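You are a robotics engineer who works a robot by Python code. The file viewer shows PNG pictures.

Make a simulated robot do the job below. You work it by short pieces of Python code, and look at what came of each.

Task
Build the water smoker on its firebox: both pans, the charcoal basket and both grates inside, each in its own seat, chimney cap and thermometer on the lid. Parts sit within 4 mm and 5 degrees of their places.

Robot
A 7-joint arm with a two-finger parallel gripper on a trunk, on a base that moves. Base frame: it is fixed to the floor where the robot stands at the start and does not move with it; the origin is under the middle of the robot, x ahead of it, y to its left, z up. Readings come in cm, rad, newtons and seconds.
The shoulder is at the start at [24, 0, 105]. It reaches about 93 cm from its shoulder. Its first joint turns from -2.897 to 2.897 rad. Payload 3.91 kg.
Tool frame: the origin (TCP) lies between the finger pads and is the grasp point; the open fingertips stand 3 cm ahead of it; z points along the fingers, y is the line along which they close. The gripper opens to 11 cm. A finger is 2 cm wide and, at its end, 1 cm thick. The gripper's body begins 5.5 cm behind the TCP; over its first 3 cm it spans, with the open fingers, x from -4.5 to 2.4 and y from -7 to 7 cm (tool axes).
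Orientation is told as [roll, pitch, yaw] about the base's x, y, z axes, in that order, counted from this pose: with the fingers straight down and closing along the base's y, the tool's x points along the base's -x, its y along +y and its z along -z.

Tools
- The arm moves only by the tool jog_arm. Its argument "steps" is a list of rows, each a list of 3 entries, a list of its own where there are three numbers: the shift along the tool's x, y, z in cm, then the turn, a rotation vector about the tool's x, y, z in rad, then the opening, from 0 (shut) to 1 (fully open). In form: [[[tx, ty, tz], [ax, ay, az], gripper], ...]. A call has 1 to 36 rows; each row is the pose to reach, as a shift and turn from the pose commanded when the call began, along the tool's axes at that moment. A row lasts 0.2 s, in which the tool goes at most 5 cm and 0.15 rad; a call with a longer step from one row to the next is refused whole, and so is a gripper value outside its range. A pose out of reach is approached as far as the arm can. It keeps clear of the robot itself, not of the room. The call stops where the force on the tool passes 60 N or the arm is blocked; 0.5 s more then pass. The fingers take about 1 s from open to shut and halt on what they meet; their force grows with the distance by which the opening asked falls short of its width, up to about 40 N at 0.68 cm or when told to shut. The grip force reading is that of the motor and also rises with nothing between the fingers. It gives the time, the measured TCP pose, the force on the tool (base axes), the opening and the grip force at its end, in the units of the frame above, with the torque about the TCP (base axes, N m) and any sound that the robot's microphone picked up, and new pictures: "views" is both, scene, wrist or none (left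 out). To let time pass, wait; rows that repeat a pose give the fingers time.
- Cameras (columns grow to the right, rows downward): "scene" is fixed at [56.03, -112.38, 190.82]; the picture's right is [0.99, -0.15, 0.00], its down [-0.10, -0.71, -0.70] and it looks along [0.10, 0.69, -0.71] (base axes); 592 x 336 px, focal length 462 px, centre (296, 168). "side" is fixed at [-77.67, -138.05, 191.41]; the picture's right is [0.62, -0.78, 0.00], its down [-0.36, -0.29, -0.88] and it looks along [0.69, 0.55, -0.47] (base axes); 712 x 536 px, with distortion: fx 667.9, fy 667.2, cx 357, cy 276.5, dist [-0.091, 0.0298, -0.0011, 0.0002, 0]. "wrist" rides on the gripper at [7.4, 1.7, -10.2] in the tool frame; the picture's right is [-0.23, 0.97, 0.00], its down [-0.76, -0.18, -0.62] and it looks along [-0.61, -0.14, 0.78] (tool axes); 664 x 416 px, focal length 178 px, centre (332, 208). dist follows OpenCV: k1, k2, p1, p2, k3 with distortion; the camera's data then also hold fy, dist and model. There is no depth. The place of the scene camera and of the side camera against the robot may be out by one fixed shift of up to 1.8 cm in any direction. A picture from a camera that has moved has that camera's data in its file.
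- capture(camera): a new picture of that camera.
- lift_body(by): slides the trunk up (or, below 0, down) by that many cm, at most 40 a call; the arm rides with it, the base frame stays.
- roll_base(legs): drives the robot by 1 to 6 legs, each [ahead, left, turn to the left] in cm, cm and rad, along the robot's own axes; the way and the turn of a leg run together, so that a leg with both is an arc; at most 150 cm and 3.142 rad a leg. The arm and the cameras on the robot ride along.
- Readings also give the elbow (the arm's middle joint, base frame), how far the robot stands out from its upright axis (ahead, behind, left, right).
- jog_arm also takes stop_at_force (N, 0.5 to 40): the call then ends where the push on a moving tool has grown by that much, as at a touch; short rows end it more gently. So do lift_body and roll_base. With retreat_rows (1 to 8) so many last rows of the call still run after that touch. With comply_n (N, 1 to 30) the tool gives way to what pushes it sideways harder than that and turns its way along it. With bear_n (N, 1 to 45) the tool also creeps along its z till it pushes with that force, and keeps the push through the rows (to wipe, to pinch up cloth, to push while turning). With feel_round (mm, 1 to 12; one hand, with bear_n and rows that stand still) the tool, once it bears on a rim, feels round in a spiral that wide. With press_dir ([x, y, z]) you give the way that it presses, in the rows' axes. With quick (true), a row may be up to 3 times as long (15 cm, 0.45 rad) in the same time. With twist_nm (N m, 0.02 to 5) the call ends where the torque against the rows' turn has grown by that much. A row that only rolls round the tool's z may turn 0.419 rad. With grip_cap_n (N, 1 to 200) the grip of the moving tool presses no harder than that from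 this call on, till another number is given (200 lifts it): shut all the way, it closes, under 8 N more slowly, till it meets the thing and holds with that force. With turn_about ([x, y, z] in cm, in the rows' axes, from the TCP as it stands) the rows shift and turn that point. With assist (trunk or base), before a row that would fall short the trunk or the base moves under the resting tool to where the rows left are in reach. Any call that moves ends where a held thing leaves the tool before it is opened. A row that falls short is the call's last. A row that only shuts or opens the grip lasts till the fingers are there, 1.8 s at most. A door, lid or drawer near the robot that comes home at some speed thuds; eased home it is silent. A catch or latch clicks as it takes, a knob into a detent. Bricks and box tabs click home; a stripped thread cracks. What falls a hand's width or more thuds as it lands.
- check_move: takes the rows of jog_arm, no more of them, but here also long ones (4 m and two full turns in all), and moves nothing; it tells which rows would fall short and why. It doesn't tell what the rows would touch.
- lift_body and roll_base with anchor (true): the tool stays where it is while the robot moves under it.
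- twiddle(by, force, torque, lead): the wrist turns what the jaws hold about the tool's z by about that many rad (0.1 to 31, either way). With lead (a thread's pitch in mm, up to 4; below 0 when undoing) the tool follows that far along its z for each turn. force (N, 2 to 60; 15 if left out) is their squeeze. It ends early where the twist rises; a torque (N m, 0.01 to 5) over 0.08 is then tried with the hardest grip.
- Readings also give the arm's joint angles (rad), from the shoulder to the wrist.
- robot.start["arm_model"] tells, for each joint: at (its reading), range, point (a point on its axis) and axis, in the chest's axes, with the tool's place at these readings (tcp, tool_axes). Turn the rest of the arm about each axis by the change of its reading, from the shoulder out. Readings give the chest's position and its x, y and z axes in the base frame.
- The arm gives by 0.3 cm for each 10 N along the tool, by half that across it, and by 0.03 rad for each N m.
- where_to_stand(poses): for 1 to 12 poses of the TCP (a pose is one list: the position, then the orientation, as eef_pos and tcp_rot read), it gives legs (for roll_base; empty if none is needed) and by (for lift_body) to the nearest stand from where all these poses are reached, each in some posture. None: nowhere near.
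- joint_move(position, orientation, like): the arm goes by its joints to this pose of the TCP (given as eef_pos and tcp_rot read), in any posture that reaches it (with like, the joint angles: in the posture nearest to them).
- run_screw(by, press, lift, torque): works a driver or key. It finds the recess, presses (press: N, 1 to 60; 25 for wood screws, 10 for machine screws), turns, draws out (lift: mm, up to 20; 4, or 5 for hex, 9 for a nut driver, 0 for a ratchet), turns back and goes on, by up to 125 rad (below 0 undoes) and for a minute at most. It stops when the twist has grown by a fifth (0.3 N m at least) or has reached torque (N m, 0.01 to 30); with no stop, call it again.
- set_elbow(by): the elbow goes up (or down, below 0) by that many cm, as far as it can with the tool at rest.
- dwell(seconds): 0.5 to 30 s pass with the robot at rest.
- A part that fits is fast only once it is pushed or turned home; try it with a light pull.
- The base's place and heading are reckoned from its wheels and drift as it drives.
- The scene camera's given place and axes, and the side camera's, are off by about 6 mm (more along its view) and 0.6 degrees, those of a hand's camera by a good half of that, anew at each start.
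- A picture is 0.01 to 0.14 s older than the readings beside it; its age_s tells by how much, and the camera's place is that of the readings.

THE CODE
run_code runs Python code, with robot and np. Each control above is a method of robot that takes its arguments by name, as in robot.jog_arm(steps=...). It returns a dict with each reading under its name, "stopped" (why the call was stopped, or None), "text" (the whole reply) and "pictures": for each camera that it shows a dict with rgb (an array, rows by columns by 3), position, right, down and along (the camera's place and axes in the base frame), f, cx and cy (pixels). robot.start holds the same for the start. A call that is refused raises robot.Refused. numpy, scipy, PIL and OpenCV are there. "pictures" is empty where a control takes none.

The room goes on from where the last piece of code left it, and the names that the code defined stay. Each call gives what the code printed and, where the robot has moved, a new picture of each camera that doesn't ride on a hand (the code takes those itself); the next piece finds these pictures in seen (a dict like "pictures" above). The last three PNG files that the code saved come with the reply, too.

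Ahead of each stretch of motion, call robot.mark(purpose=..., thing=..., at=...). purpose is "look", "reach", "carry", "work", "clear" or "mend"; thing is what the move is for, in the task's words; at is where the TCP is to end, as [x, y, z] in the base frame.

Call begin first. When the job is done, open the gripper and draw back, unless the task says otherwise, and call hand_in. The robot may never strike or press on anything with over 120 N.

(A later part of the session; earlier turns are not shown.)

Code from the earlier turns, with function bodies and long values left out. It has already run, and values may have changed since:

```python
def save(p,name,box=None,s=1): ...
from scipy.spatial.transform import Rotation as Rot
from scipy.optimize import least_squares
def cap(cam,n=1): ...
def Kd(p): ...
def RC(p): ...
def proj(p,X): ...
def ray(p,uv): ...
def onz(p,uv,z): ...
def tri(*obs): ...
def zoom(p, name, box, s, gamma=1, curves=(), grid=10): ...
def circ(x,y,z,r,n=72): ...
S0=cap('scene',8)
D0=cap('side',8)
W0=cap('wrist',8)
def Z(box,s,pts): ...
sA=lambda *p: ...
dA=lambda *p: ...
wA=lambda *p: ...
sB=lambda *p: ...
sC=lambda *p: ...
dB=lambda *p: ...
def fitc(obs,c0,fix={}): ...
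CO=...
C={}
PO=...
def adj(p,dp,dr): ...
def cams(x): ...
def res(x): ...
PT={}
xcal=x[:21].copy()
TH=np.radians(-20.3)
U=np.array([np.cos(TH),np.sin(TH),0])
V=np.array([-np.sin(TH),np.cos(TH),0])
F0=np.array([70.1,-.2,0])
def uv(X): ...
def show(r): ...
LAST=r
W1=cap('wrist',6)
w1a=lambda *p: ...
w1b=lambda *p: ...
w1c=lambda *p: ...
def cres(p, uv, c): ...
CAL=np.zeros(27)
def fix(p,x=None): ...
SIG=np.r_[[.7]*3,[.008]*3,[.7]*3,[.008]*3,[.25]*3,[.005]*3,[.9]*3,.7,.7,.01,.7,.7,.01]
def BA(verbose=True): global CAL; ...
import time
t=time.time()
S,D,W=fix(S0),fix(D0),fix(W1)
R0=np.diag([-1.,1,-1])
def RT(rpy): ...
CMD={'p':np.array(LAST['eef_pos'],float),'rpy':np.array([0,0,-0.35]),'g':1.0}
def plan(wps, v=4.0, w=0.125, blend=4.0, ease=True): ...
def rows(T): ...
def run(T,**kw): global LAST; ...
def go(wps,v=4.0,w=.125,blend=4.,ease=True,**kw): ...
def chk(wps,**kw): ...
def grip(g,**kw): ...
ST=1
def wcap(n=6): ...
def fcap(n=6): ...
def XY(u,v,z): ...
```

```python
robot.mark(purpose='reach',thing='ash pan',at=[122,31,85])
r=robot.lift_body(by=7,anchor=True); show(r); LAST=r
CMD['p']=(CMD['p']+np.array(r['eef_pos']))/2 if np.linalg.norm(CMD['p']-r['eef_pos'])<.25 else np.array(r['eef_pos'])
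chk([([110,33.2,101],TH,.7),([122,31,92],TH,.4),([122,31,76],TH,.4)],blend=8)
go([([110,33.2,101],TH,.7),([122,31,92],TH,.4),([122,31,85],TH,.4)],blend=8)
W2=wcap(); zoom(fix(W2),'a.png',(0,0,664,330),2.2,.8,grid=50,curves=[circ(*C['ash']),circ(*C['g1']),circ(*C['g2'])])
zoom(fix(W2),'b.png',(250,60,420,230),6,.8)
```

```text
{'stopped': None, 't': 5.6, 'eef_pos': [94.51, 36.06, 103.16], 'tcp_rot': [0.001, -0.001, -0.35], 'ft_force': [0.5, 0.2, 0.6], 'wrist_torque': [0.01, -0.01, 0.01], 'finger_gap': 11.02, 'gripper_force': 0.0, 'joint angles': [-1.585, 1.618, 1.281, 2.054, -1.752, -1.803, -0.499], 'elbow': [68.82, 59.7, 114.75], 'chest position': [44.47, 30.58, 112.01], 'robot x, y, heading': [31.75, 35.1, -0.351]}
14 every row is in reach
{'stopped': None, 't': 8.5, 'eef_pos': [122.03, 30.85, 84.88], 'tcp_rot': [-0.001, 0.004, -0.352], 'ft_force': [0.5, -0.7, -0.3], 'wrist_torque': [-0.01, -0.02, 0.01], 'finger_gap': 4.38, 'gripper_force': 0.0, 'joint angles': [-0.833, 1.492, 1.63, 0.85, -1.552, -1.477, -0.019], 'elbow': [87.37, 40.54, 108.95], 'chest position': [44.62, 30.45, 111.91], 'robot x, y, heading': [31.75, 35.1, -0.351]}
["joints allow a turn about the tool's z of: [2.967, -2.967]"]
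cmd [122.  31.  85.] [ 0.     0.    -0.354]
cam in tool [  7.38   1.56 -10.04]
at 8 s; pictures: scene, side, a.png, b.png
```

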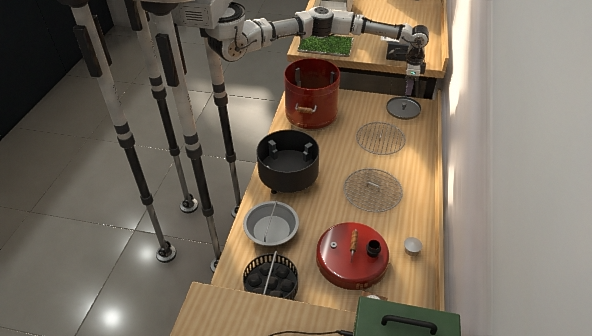

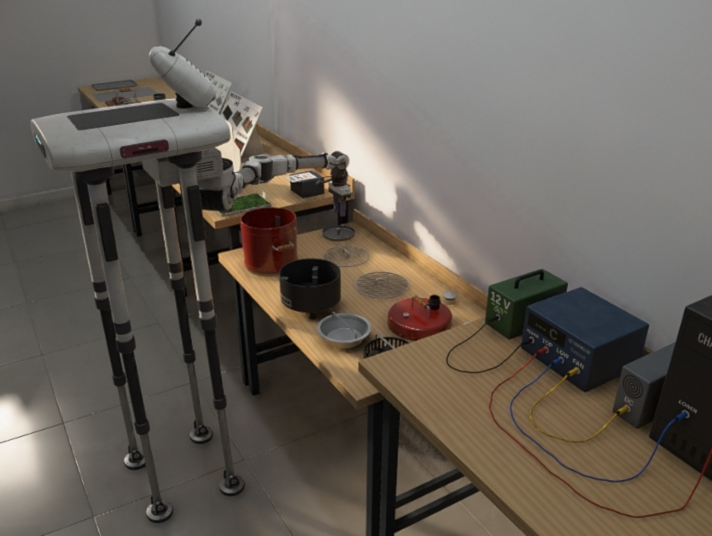

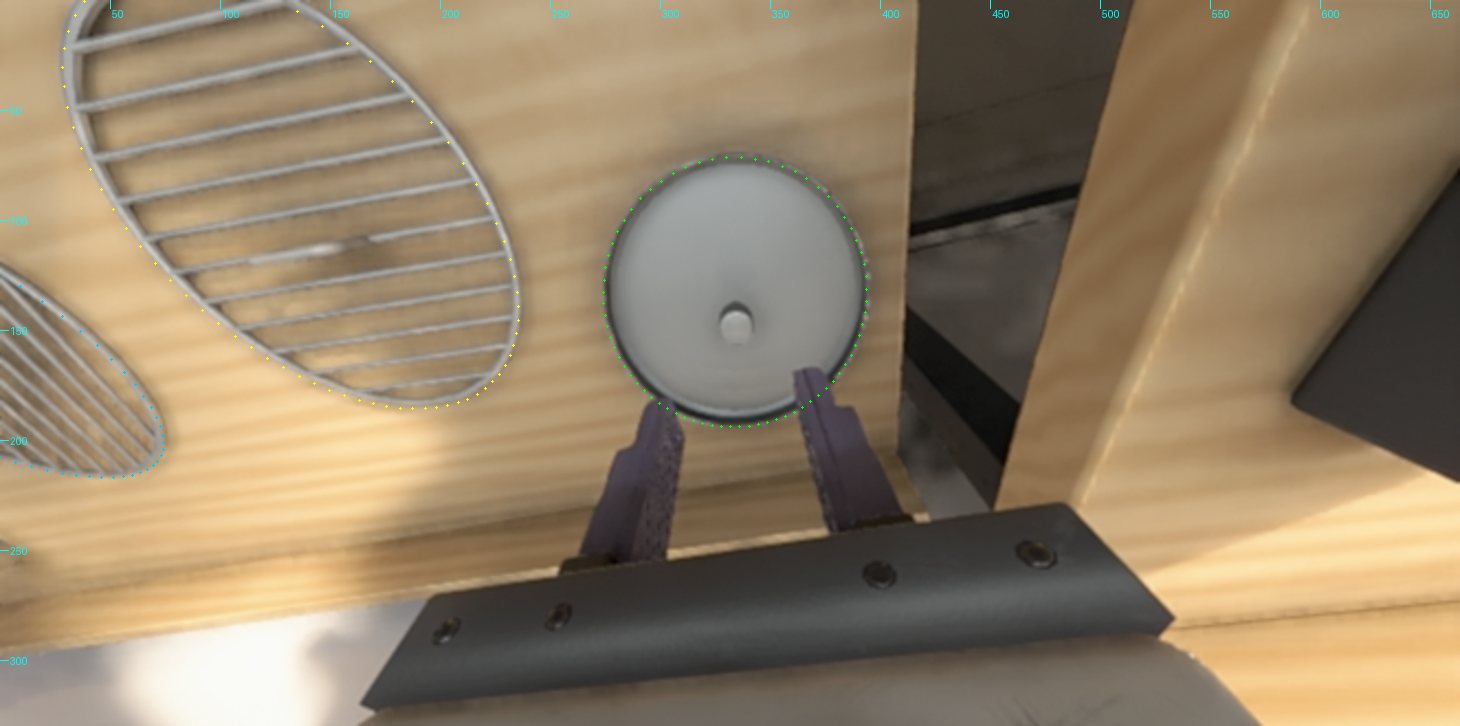

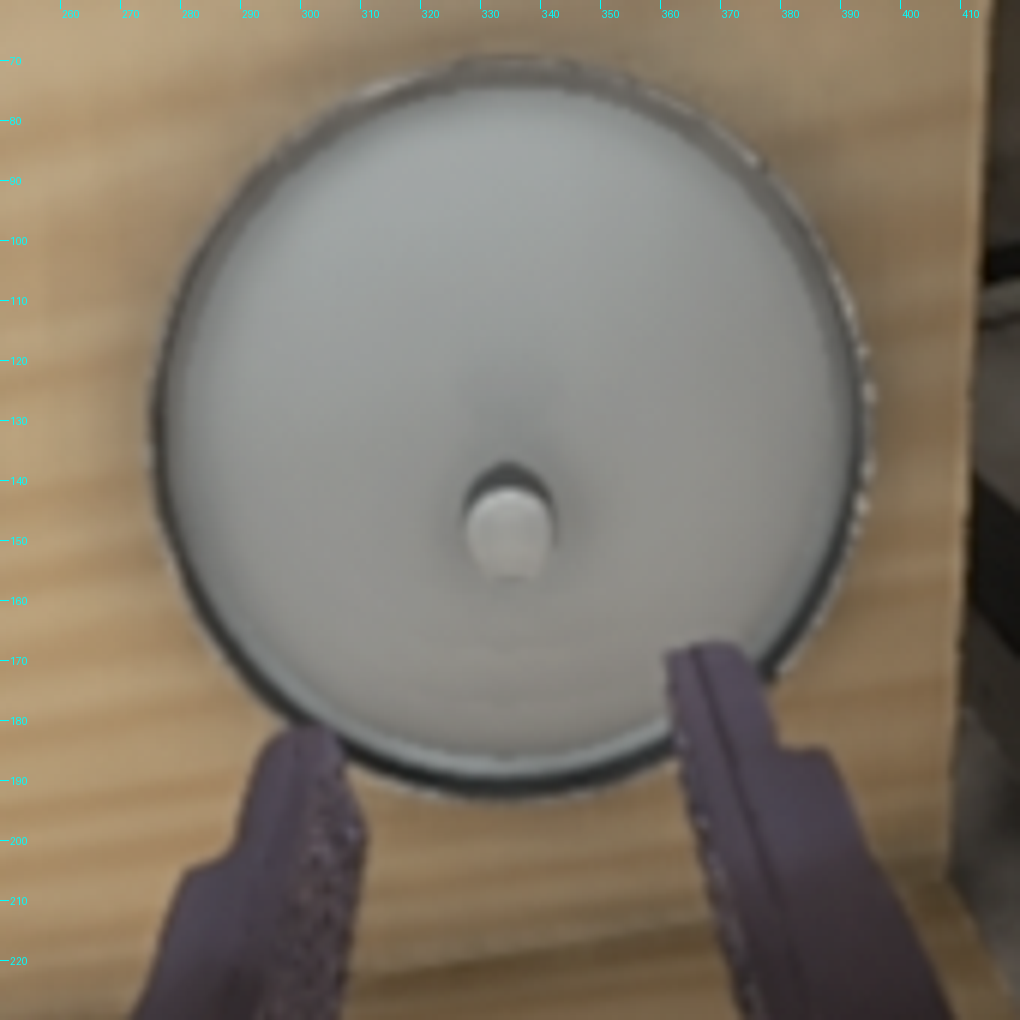

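```python
w2b=lambda *p:Z((250,60),6,p); wf=lambda *p:Z((0,0),2.2,p)
CO['ash'].append((W2,w2b((146,430),(180,275),(270,150),(390,76),(520,55),(650,82),(770,162),(850,290),(877,440),(850,570),(640,775),(505,802),(380,780),(250,697),(175,580))))
CO['g1'].append((W2,wf((72,30),(70,100),(100,180),(160,260),(240,332),(330,385),(420,404),(490,378),(515,300),(492,210),(430,118),(345,38))))
CO['g2'].append((W2,wf((20,280),(90,338),(145,400),(159,440),(140,468),(90,474),(20,462))))
PO['ashknob'].append((W2,w2b((510,533))[0]))
BA()
def toolcam(x=None):
    rt=np.array([-.2267,.974,0]);dn=np.array([-.7614,-.1775,-.6235]);al=np.cross(rt,dn)
    Rs=np.mean([RC(w)@RT(w['rot']) for w in (W1,W2)],0)
    return fix(dict(cam='wrist',st=1,position=np.array([7.36,1.68,-10.17]),right=Rs[0],down=Rs[1],along=Rs[2],f=178.1,cx=332.,cy=208.),x)
TC=toolcam()
for g in(11.02,4.38): print(proj(TC,[[1,-g/2,3],[-1,-g/2,3],[1,g/2,3],[-1,g/2,3]]).round(1))
print(onz(TC,[(266.8,188),(276,206),(404.5,160),(404.5,181),(305.5,181.5),(311,198),(361,168.7)],3).round(2))
print(fitc([(fix(W2),w2b((167,430),(200,285),(300,160),(515,87),(720,155),(825,285),(852,440),(825,570),(505,757),(380,735),(620,738)))],[122,31,72.8,6.7],fix={2:72.8}))
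```

```text
[[0.369, 0.223, -0.3526], [0.009, 0.0042, -0.0034], [-0.4545, 0.0411, 0.2467], [-0.0052, 0.0002, -0.0011], [-0.0037, 0.0372, 0.0155], [0.0009, 0.0004, -0.0023], [-0.1145, 0.4519, -0.1569], [-0.2705, 0.4684, 0.001], [-0.0, -0.0, -0.0]]
fire [70.04  0.38 85.74 10.31] [0.45, 0.29, 1.26, 0.5]
barrel [83.85 33.89 92.38 10.47] [0.28, 0.21, 0.5]
wpan [ 61.43 -21.82  76.5    8.65] [0.33, 0.29, 0.72]
ash [121.86  31.2   73.75   7.02] [0.3, 0.33, 0.54, 0.27]
g1 [107.83  15.49  72.79   9.12] [0.42, 0.5, 0.43, 0.44]
g2 [97.76 -9.88 72.73  9.84] [0.21, 0.26, 0.26, 0.47]
bask [ 59.05 -41.42  77.03   7.64] [0.47, 0.18, 0.45]
cap [102.77 -36.04  75.46   2.74] [0.26, 0.26, 0.58]
ashknob [121.72  31.28  75.64] [0.4, 0.1, 0.5, 0.1]
port [ 78.72 -33.8   77.8 ] [0.2, 0.1, 0.1, 0.1]
chim [ 89.62 -37.59  80.61] [0.2, 0.4, 0.3, 0.4]
lidh0 [ 85.45 -31.79  81.  ] [0.6, 0.7, 2.0, 1.2]
lidh1 [ 82.72 -39.59  80.95] [0.6, 0.4, 0.3]
wp0 [ 64.14 -14.78  78.21] [0.6, 0.3, 0.2]
wp1 [ 58.89 -28.44  78.55] [0.5, 0.5, 0.1]
bk0 [ 61.59 -34.6   79.06] [0.5, 0.4, 0.5]
g2a [96.24 -8.56 75.21] [0.5, 0.7, 1.2]
g2b [ 99.39 -11.12  75.23] [0.4, 0.5, 0.1]
g1a [108.73  17.5   75.21] [0.2, 0.4, 0.4]
g1b [107.16  13.74  75.  ] [0.8, 0.1, 0.6]
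bh0 [76.1  22.36 85.43] [0.3, 0.3]
bh1 [82.4  19.88 85.58] [0.0, 0.0]
thermo [ 85.03 -53.47  78.69] [0.9, 0.8, 0.4]
fbrU [77.81  5.03 82.84] [0.3, 0.2, 0.3]
fbrL [76.64  4.36 79.82] [0.0, 0.2, 0.1]
bbrU [92.86 38.1  88.96] [0.1, 0.2, 0.1]
[[266.8 183. ]
 [276.5 201.4]
 [399.9 154.8]
 [399.7 177.5]]
[[303.9 175.1]
 [311.1 194.7]
 [356.7 164. ]
 [359.9 185.2]]
[[ 0.53 -5.73  3.  ]
 [-1.49 -5.78  3.  ]
 [ 0.49  5.86  3.  ]
 [-1.43  5.91  3.  ]
 [ 0.39 -2.25  3.  ]
 [-1.35 -2.3   3.  ]
 [ 0.52  2.47  3.  ]]
(array([121.85,  31.29,  72.8 ,   6.65]), 1.4)
at 8 s; pictures: none, as the robot has not moved
```

```python
# hand-eye prior from the fingertips
Rs=RC(W1)@RT(W1['rot']); MU=np.zeros(27); MU[12:15]=Rs@np.array([.12,-.15,0])
import inspect
SIG[12:15]=[.05,.1,.12]
def BA(verbose=True,only=None):
    global CAL
    names=list(CO);pn=list(PO)
    ws={}
    for o in list(CO.values())+list(PO.values()):
        for p,_ in o: ws[id(p)]=p
    wl=[p for p in ws.values() if p['cam']=='wrist']
    for k in pn:
        if k not in PT: PT[k]=tri(*[(fix(p),u) for p,u in PO[k]])[0]
    x0=np.r_[CAL,np.concatenate([C[k] for k in names]),np.concatenate([PT[k] for k in pn]),np.zeros(6*len(wl))]
    o1=27+4*len(names);o2=o1+3*len(pn)
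    def res(x,rep=False):
        cm={i:fix(p,x) for i,p in ws.items()}
        for j,p in enumerate(wl): cm[id(p)]=adj(cm[id(p)],x[o2+6*j:o2+6*j+3],x[o2+6*j+3:o2+6*j+6])
        r=[(x[:27]-MU)/SIG,x[o2:]/np.tile([.06]*3+[.001]*3,len(wl))]
        for i,k in enumerate(names):
            e=[cres(cm[id(p)],uv,x[27+4*i:31+4*i]) for p,uv in CO[k]]
            r+=[a/.45/max(1,np.sqrt(len(a)/12)) for a in e]
            if rep and(only is None or k in only): print(k,x[27+4*i:31+4*i].round(2),[round(float(np.sqrt(np.mean(a**2))),2) for a in e])
        for i,k in enumerate(pn):
            e=[proj(cm[id(p)],x[o1+3*i:o1+3*i+3])[0]-uv for p,uv in PO[k]]; r+=[a/.5 for a in e]
            if rep and(only is None or k in only): print(k,x[o1+3*i:o1+3*i+3].round(2),[round(float(np.linalg.norm(a)),1) for a in e])
        return np.concatenate(r)
    r=least_squares(res,x0,loss='soft_l1',f_scale=1.5,max_nfev=10,x_scale='jac'); x=r.x
    CAL=x[:27].copy()
    for i,k in enumerate(names): C[k]=x[27+4*i:31+4*i].copy()
    for i,k in enumerate(pn): PT[k]=x[o1+3*i:o1+3*i+3].copy()
    print(CAL.round(4).reshape(-1,3).tolist())
    if verbose: res(x,True)
BA(only=['ash','ashknob','fire','g1'])
k=(PT['ashknob'][:2]+C['ash'][:2])/2; tgt=[*k,PT['ashknob'][2]+.35]; print(tgt)
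robot.mark(purpose='reach',thing='ash pan',at=[float(a) for a in tgt])
go([([*k,80],None,.36),(tgt,None,.33)],v=2.5)
if not LAST['stopped']: grip(0)
W3=wcap(); zoom(fix(W3),'a.png',(200,50,470,270),4,.8,curves=[circ(*C['ash'])])
```

```text
[[0.3228, 0.2165, -0.3586], [0.009, 0.0043, -0.0033], [-0.4775, 0.0259, 0.2456], [-0.0053, 0.0003, -0.001], [-0.1732, -0.0582, -0.047], [0.0009, 0.0005, -0.0024], [-0.211, 0.4112, -0.167], [-0.2944, 0.5245, 0.0009], [-0.0, -0.0, 0.0]]
fire [69.87  0.31 85.74 10.31] [0.45, 0.29, 1.26, 0.5]
ash [121.67  31.12  73.74   7.02] [0.3, 0.33, 0.54, 0.27]
g1 [107.64  15.42  72.78   9.12] [0.42, 0.5, 0.43, 0.44]
ashknob [121.53  31.2   75.64] [0.4, 0.1, 0.5, 0.1]
[np.float64(121.59881545815136), np.float64(31.15947938229408), np.float64(75.9888083926375)]
{'stopped': None, 't': 10.0, 'eef_pos': [121.56, 31.16, 76.58], 'tcp_rot': [-0.001, 0.002, -0.352], 'ft_force': [-2.7, -1.5, 10.0], 'wrist_torque': [0.01, 0.01, 0.0], 'finger_gap': 3.74, 'gripper_force': 0.1, 'joint angles': [-0.798, 1.361, 1.635, 0.756, -1.475, -1.377, 0.024], 'elbow': [86.95, 39.22, 104.55], 'chest position': [44.45, 30.48, 111.94], 'robot x, y, heading': [31.74, 35.1, -0.351]}
["joints allow a turn about the tool's z of: [2.967, -2.967]"]
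cmd [121.6   31.16  75.99] [ 0.     0.    -0.354]
{'stopped': None, 't': 10.7, 'eef_pos': [121.71, 31.3, 76.56], 'tcp_rot': [0.0, -0.003, -0.351], 'ft_force': [-1.1, 0.1, 13.6], 'wrist_torque': [0.01, 0.0, 0.01], 'finger_gap': 0.02, 'gripper_force': 30.8, 'joint angles': [-0.799, 1.363, 1.634, 0.757, -1.473, -1.375, 0.024], 'elbow': [87.12, 39.06, 104.08], 'chest position': [44.5, 30.5, 111.93], 'robot x, y, heading': [31.76, 35.1, -0.349]}
['mean force: [-2.09, -0.56, 13.41]', "joints allow a turn about the tool's z of: [2.967, -2.967]"]
cmd [121.6   31.16  75.99] [ 0.     0.    -0.354]
cam in tool [  7.34   1.41 -10.12]
at 11 s; pictures: scene, side, a.png
```

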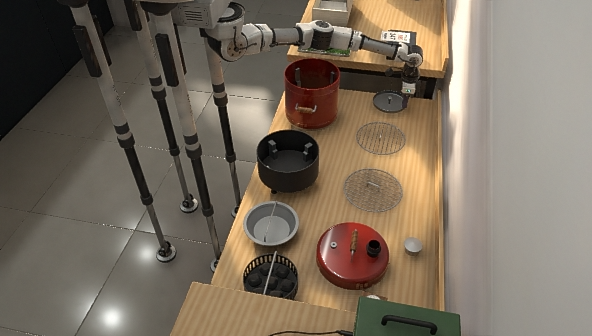

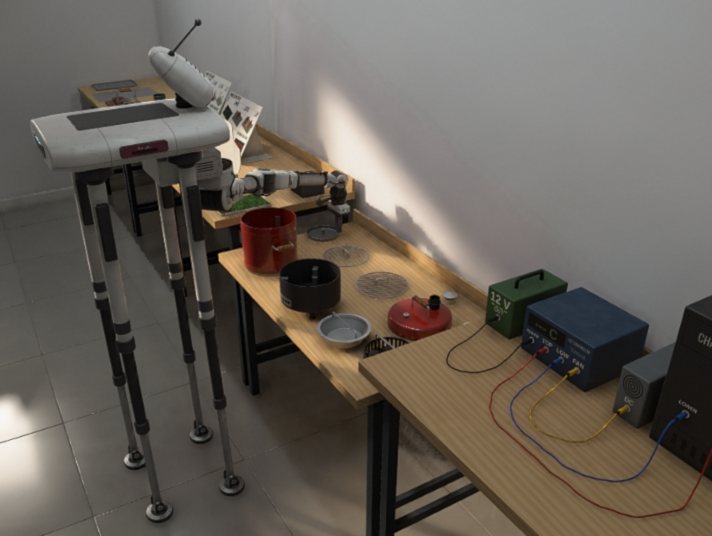

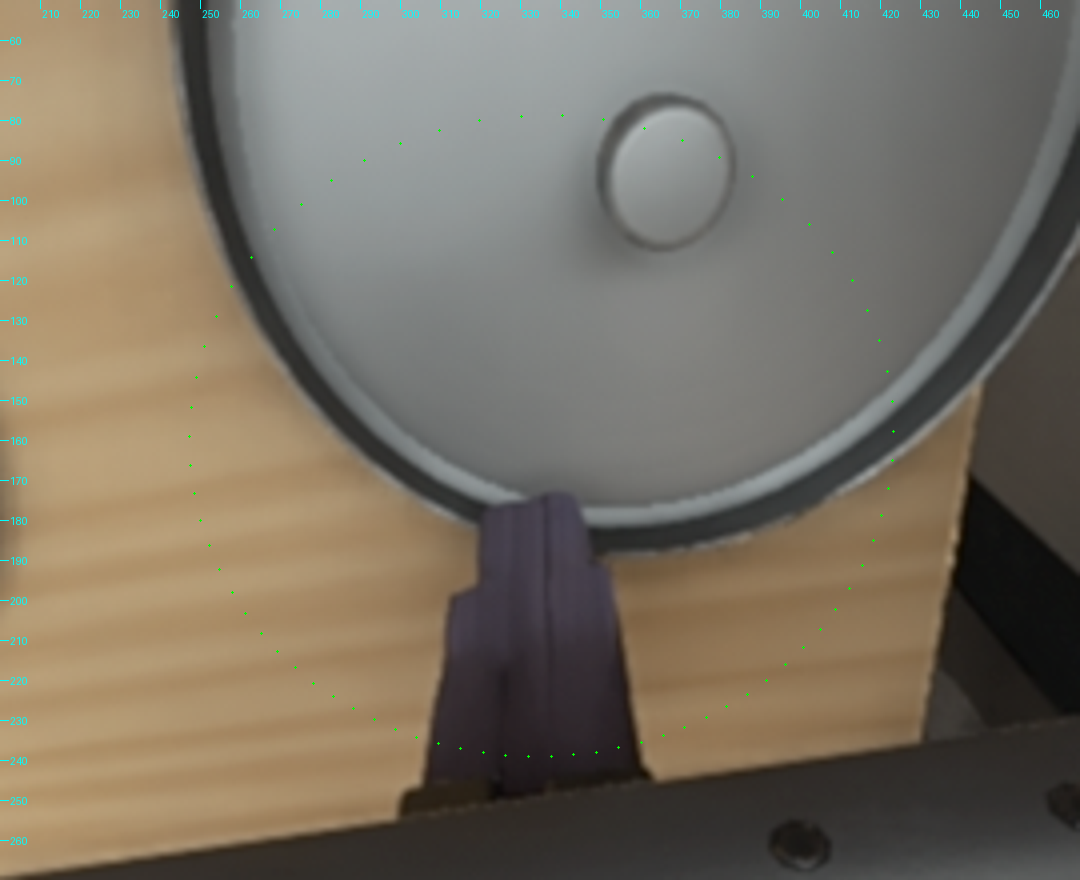

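```python
W3=wcap(); S3,D3=fcap()
w3=lambda *p:Z((200,50),4,p)
pts=w3((168,20),(182,130),(225,270),(300,400),(400,492),(470,525),(650,555),(780,527),(890,465),(1000,365),(1070,258))
print(fitc([(fix(W3),pts)],C['ash']+[-5,3,0,0],fix={3:7.02}))
print(onz(fix(W3),w3((672,177)),75.64))
zoom(W3,'a.png',(0,0,664,416),2.2,.8,grid=50)
zoom(fix(S3),'b.png',(360,30,445,125),10,.8,curves=[circ(*C['ash'],n=36)])
zoom(fix(D3),'c.png',(295,160,375,250),10,.8,curves=[circ(*C['ash'],n=36)])
print(LAST['text'])
```

```text
cam in tool [  7.34   1.41 -10.12]
(array([117.19,  36.  ,  73.88,   7.02]), 0.49)
[[117.13576157  35.99737485  75.64      ]]
t: 10.7
eef_pos: [121.71, 31.3, 76.56]
tcp_rot: [0.0, -0.003, -0.351]
ft_force: [-1.1, 0.1, 13.6]
mean force: [-2.09, -0.56, 13.41]
wrist_torque: [0.01, 0.0, 0.01]
finger_gap: 0.02
gripper_force: 30.8
joint angles: [-0.799, 1.363, 1.634, 0.757, -1.473, -1.375, 0.024]
elbow: [87.12, 39.06, 104.08]
joints allow a turn about the tool's z of: [2.967, -2.967]
trunk travel left (down, up): [-63.5, 4.7]
robot x, y, heading: [31.76, 35.1, -0.349]
stands out: [90.7, 34.0, 34.0, 34.0]
chest position: [44.5, 30.5, 111.93]
chest axes: [[0.9394, -0.3428, 0.0014], [0.3428, 0.9394, 0.0004], [-0.0014, 0.0001, 1.0]]
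at 11 s; pictures: a.png, b.png, c.png
```

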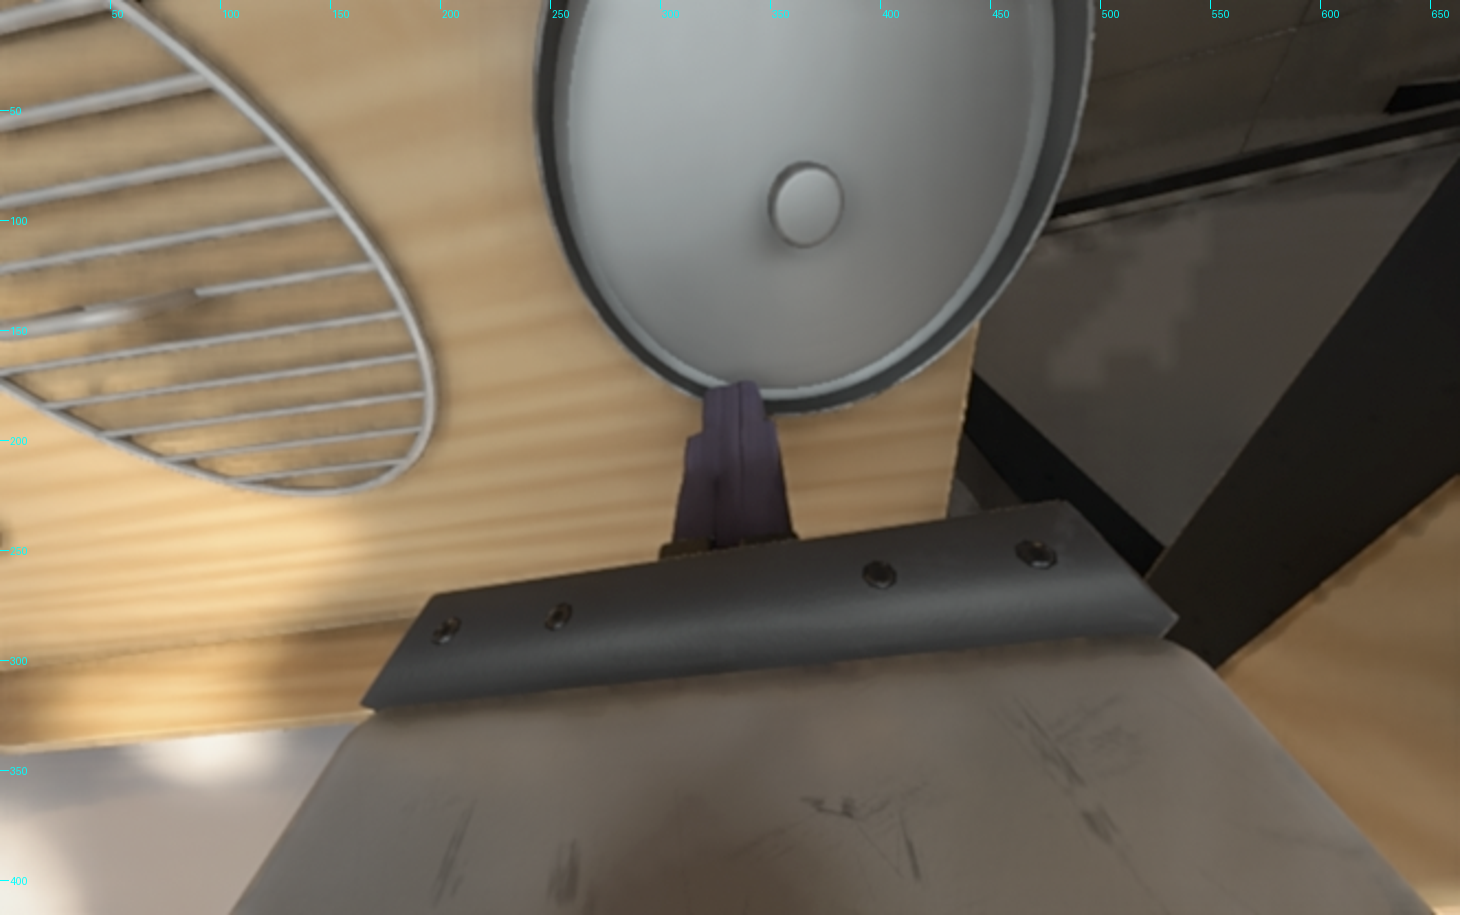

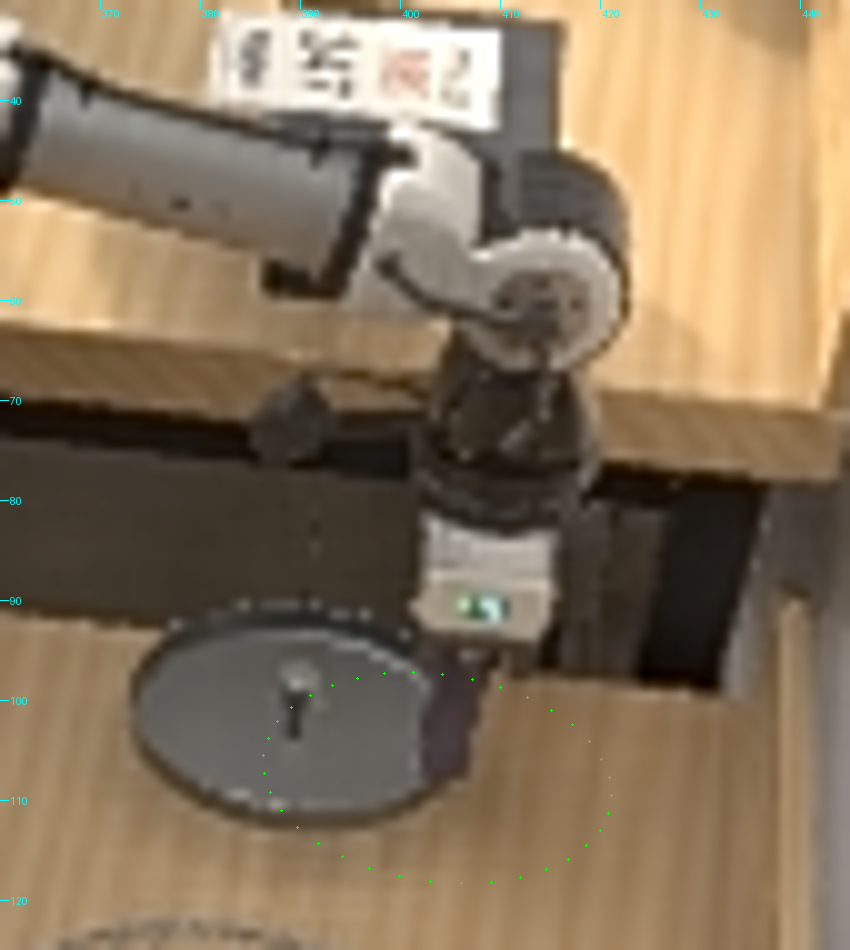

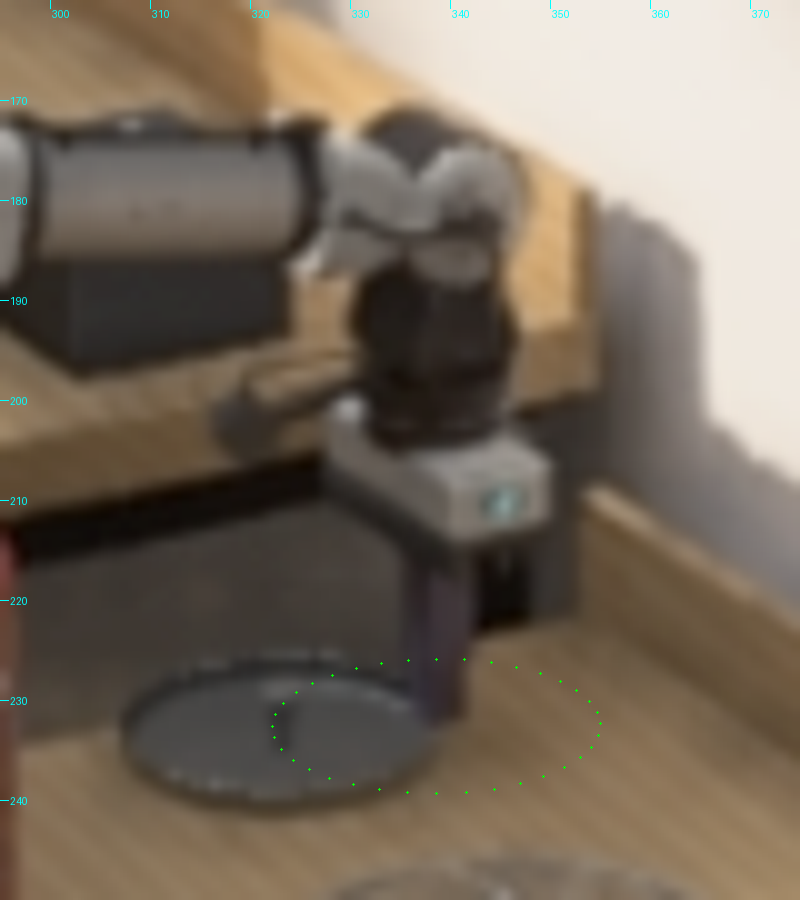

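```python
k=np.array([117.15,36.0]); tgt=[*k,76.2]
robot.mark(purpose='mend',thing='ash pan',at=[float(a) for a in tgt])
go([([121.6,31.16,78],None,0),([120.8,32,80.3],None,.15),([*k,80],None,.35)],v=2.5,blend=1.5)
W4=wcap(); zoom(fix(W4),'a.png',(200,50,470,270),4,.8,curves=[circ(*k,73.8,7.02),circ(*k,75.64,.8,16)])
```

```text
{'stopped': None, 't': 12.4, 'eef_pos': [117.31, 35.96, 79.94], 'tcp_rot': [0.005, 0.0, -0.355], 'ft_force': [0.2, 1.0, 0.6], 'wrist_torque': [0.0, 0.01, 0.0], 'finger_gap': 3.82, 'gripper_force': 0.2, 'joint angles': [-1.047, 1.426, 1.681, 1.107, -1.485, -1.408, -0.068], 'elbow': [83.45, 47.4, 106.51], 'chest position': [44.56, 30.41, 112.15], 'robot x, y, heading': [31.75, 35.1, -0.351]}
["joints allow a turn about the tool's z of: [2.967, -2.967]"]
cmd [117.15  36.    80.  ] [ 0.     0.    -0.354]
cam in tool [  7.31   1.47 -10.09]
at 12 s; pictures: scene, side, a.png
```

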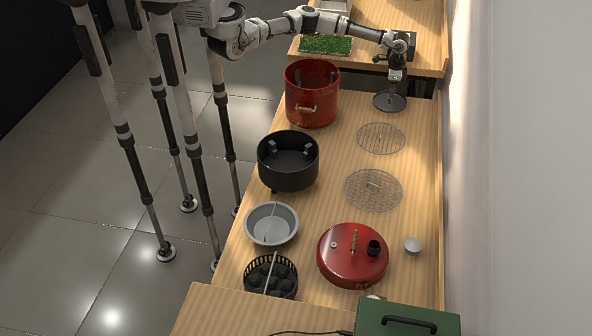

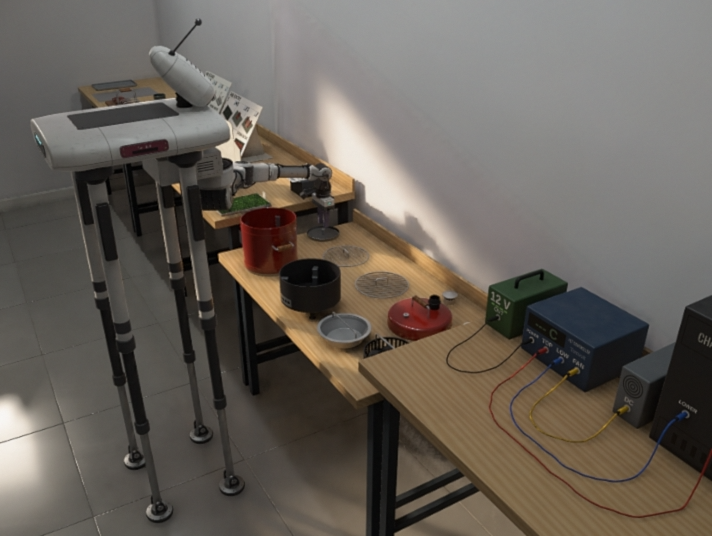

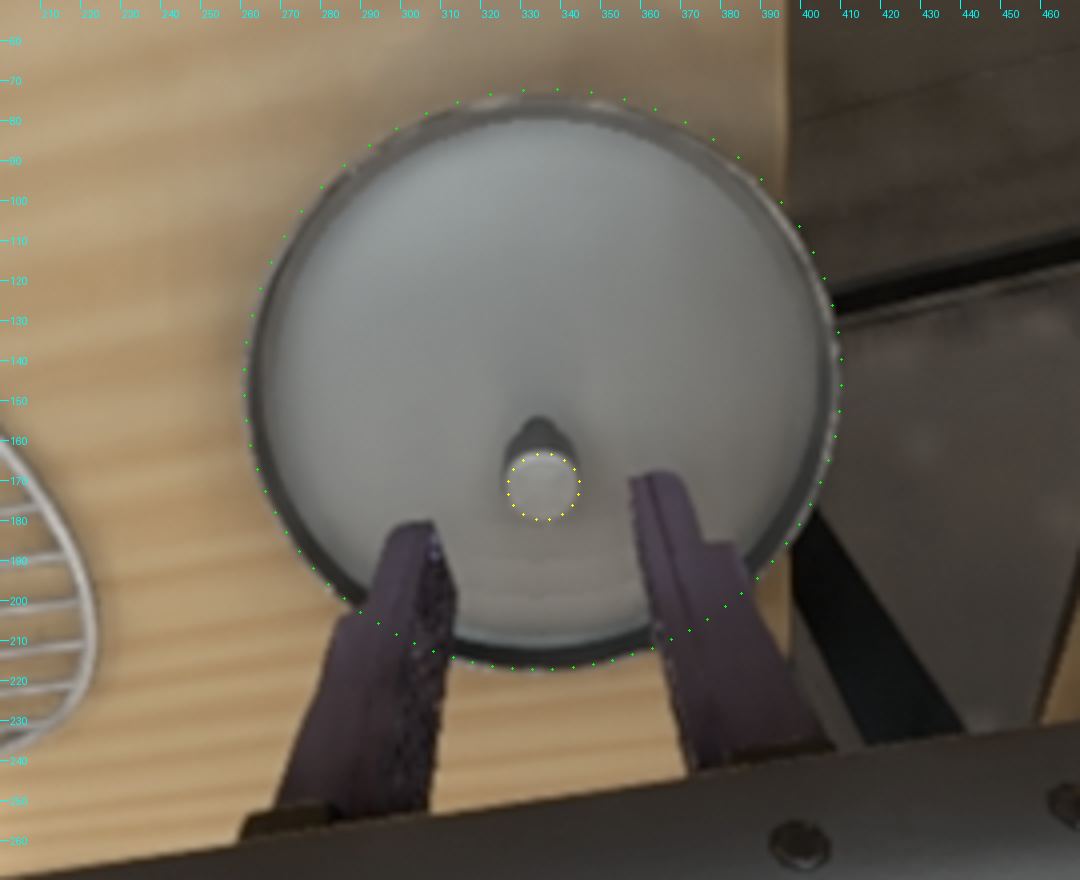

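```python
def lineU(obs):
    A=[];b=[]
    for p,q in obs:
        for d in ray(p,q):
            o=uv(p['position']); dv=d@V;dz=d[2]; n=np.array([dz,-dv])/np.hypot(dv,dz); A.append(n);b.append(n@o[1:])
    x=np.linalg.lstsq(np.array(A),np.array(b),rcond=None)[0]; return x.round(2),(np.array(A)@x-b).round(2)
print('top',lineU([(fix(W2),wf((1303,3),(1077,503))),(fix(W1),wf((1000,3),(955,370))),(fix(S0),[(360,62),(440,70.5)])]))
print('bot',lineU([(fix(W2),wf((1135,3),(997,505))),(fix(W3),wf((1220,662),(1455,478))),(fix(S0),[(360,69.3),(440,77.8)])]))
print(uv(LAST['eef_pos']))
zoom(W4,'a.png',(0,0,664,416),2.2,.8,grid=50)
```

```text
top (array([56.9 , 86.69]), array([-0.14, -0.15, -0.07,  0.2 ,  0.09,  0.08]))
bot (array([57.02, 83.08]), array([-0.05, -0.06, -0.17, -0.12,  0.16,  0.22]))
[31.7 50.3 79.9]
at 12 s; pictures: a.png
```

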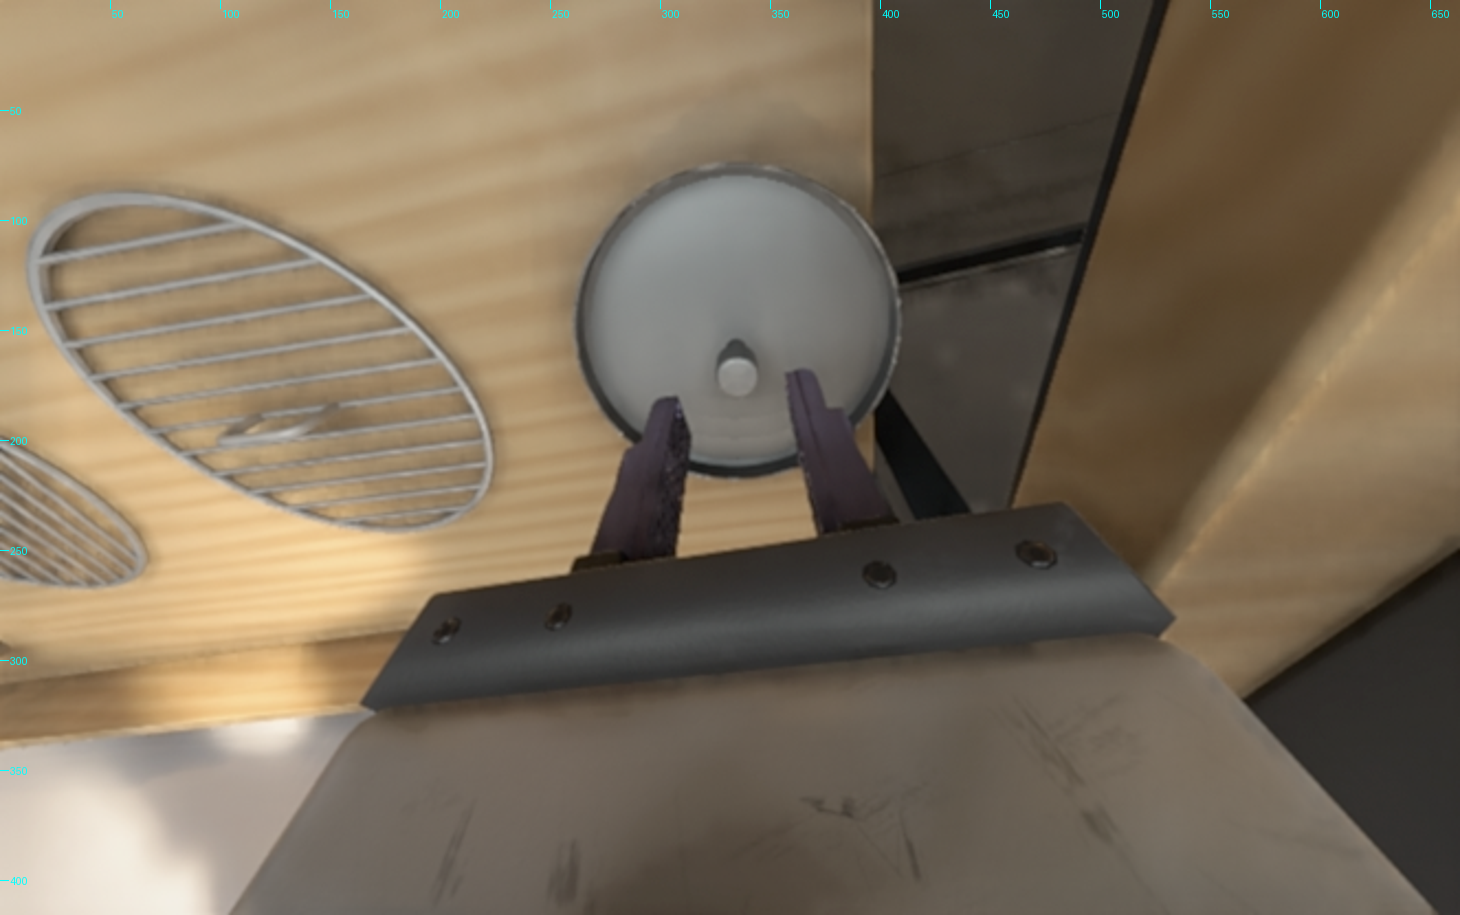

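```python
TC=toolcam()
print(onz(TC,wf((1062,502),(437,594)),-5.5).round(2))
robot.mark(purpose='reach',thing='ash pan',at=[117.15,35.95,76.2])
go([([117.15,35.95,76.2],None,.33)],v=1.5,stop_at_force=5)
W5=wcap(); zoom(fix(W5),'a.png',(200,50,470,270),4,.8,curves=[circ(*k,73.8,7.02),circ(*k,75.64,.8,16)])
```

```text
[[ 1.69  5.88 -5.5 ]
 [ 1.65 -6.18 -5.5 ]]
{'stopped': None, 't': 14.4, 'eef_pos': [117.26, 35.87, 76.12], 'tcp_rot': [0.005, 0.0, -0.355], 'ft_force': [1.1, 0.3, 0.1], 'wrist_torque': [0.01, -0.02, 0.05], 'finger_gap': 3.82, 'gripper_force': 0.1, 'joint angles': [-1.028, 1.368, 1.693, 1.058, -1.447, -1.367, -0.049], 'elbow': [83.49, 46.29, 104.32], 'chest position': [44.55, 30.41, 112.15], 'robot x, y, heading': [31.75, 35.1, -0.351]}
["joints allow a turn about the tool's z of: [2.967, -2.967]"]
cmd [117.15  35.95  76.2 ] [ 0.     0.    -0.354]
cam in tool [  7.25   1.58 -10.24]
at 14 s; pictures: scene, side, a.png
```

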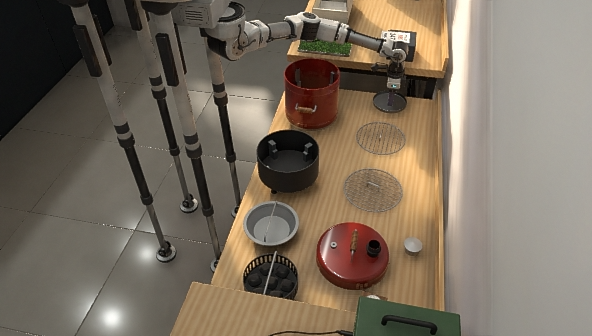

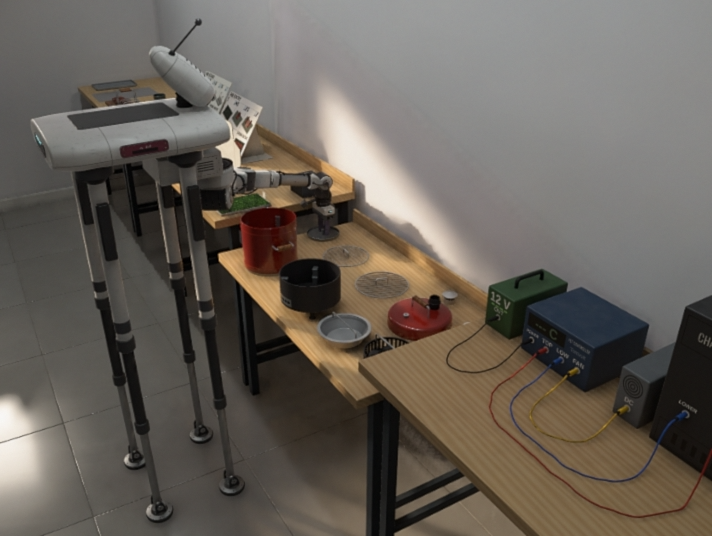

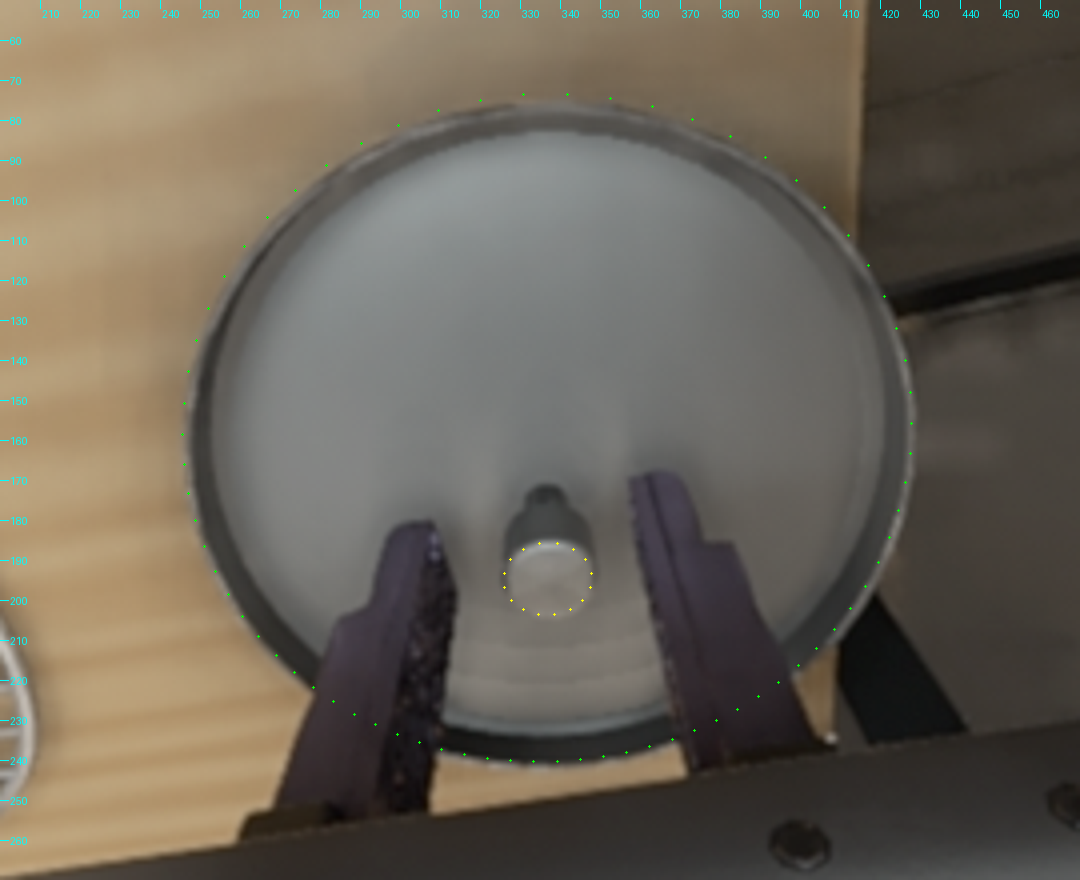

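```python
grip(0)
if 1.0<LAST['finger_gap']<2.2:
    Y2=TH-np.pi/2; fc=C['fire'][:2]
    robot.mark(purpose='carry',thing='ash pan',at=[float(fc[0]),float(fc[1]),95.])
    wp=[(XY(31.6,49.6,79),None,None),(XY(30,38,84),TH-.2,None),(XY(21,14,95),TH-.95,None),([*fc,95.5],Y2,None)]
    chk(wp)
    go(wp,blend=[2,6,10])
    W6=wcap(); zoom(fix(W6),'a.png',(0,0,664,330),2.2,.7,grid=50,curves=[circ(*C['fire']),circ(*C['wpan'])])
```

```text
{'stopped': None, 't': 15.2, 'eef_pos': [117.26, 35.87, 76.11], 'tcp_rot': [0.005, 0.0, -0.355], 'ft_force': [-0.5, 0.0, 0.1], 'wrist_torque': [0.02, -0.04, -0.02], 'finger_gap': 1.69, 'gripper_force': 40.3, 'joint angles': [-1.028, 1.367, 1.693, 1.058, -1.447, -1.367, -0.049], 'elbow': [83.49, 46.29, 104.32], 'chest position': [44.55, 30.41, 112.15], 'robot x, y, heading': [31.75, 35.1, -0.351]}
['mean force: [0.19, 0.3, 0.19]', "joints allow a turn about the tool's z of: [2.967, -2.967]"]
cmd [117.15  35.95  76.2 ] [ 0.     0.    -0.354]
20 every row is in reach
{'stopped': None, 't': 19.5, 'eef_pos': [70.11, 0.19, 95.46], 'tcp_rot': [0.001, 0.002, -1.925], 'ft_force': [0.2, 0.2, -1.3], 'wrist_torque': [-0.03, 0.0, 0.03], 'finger_gap': 1.69, 'gripper_force': 39.8, 'joint angles': [-0.541, 1.646, 1.456, 2.433, -1.707, -1.59, -0.323], 'elbow': [89.77, 30.6, 114.79], 'chest position': [44.64, 30.53, 111.68], 'robot x, y, heading': [31.75, 35.1, -0.349]}
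["joints allow a turn about the tool's z of: [3.316, -2.793]"]
cmd [69.87  0.31 95.5 ] [ 0.     0.    -1.925]
cam in tool [  7.29   1.8  -10.11]
at 19 s; pictures: scene, side, a.png
```

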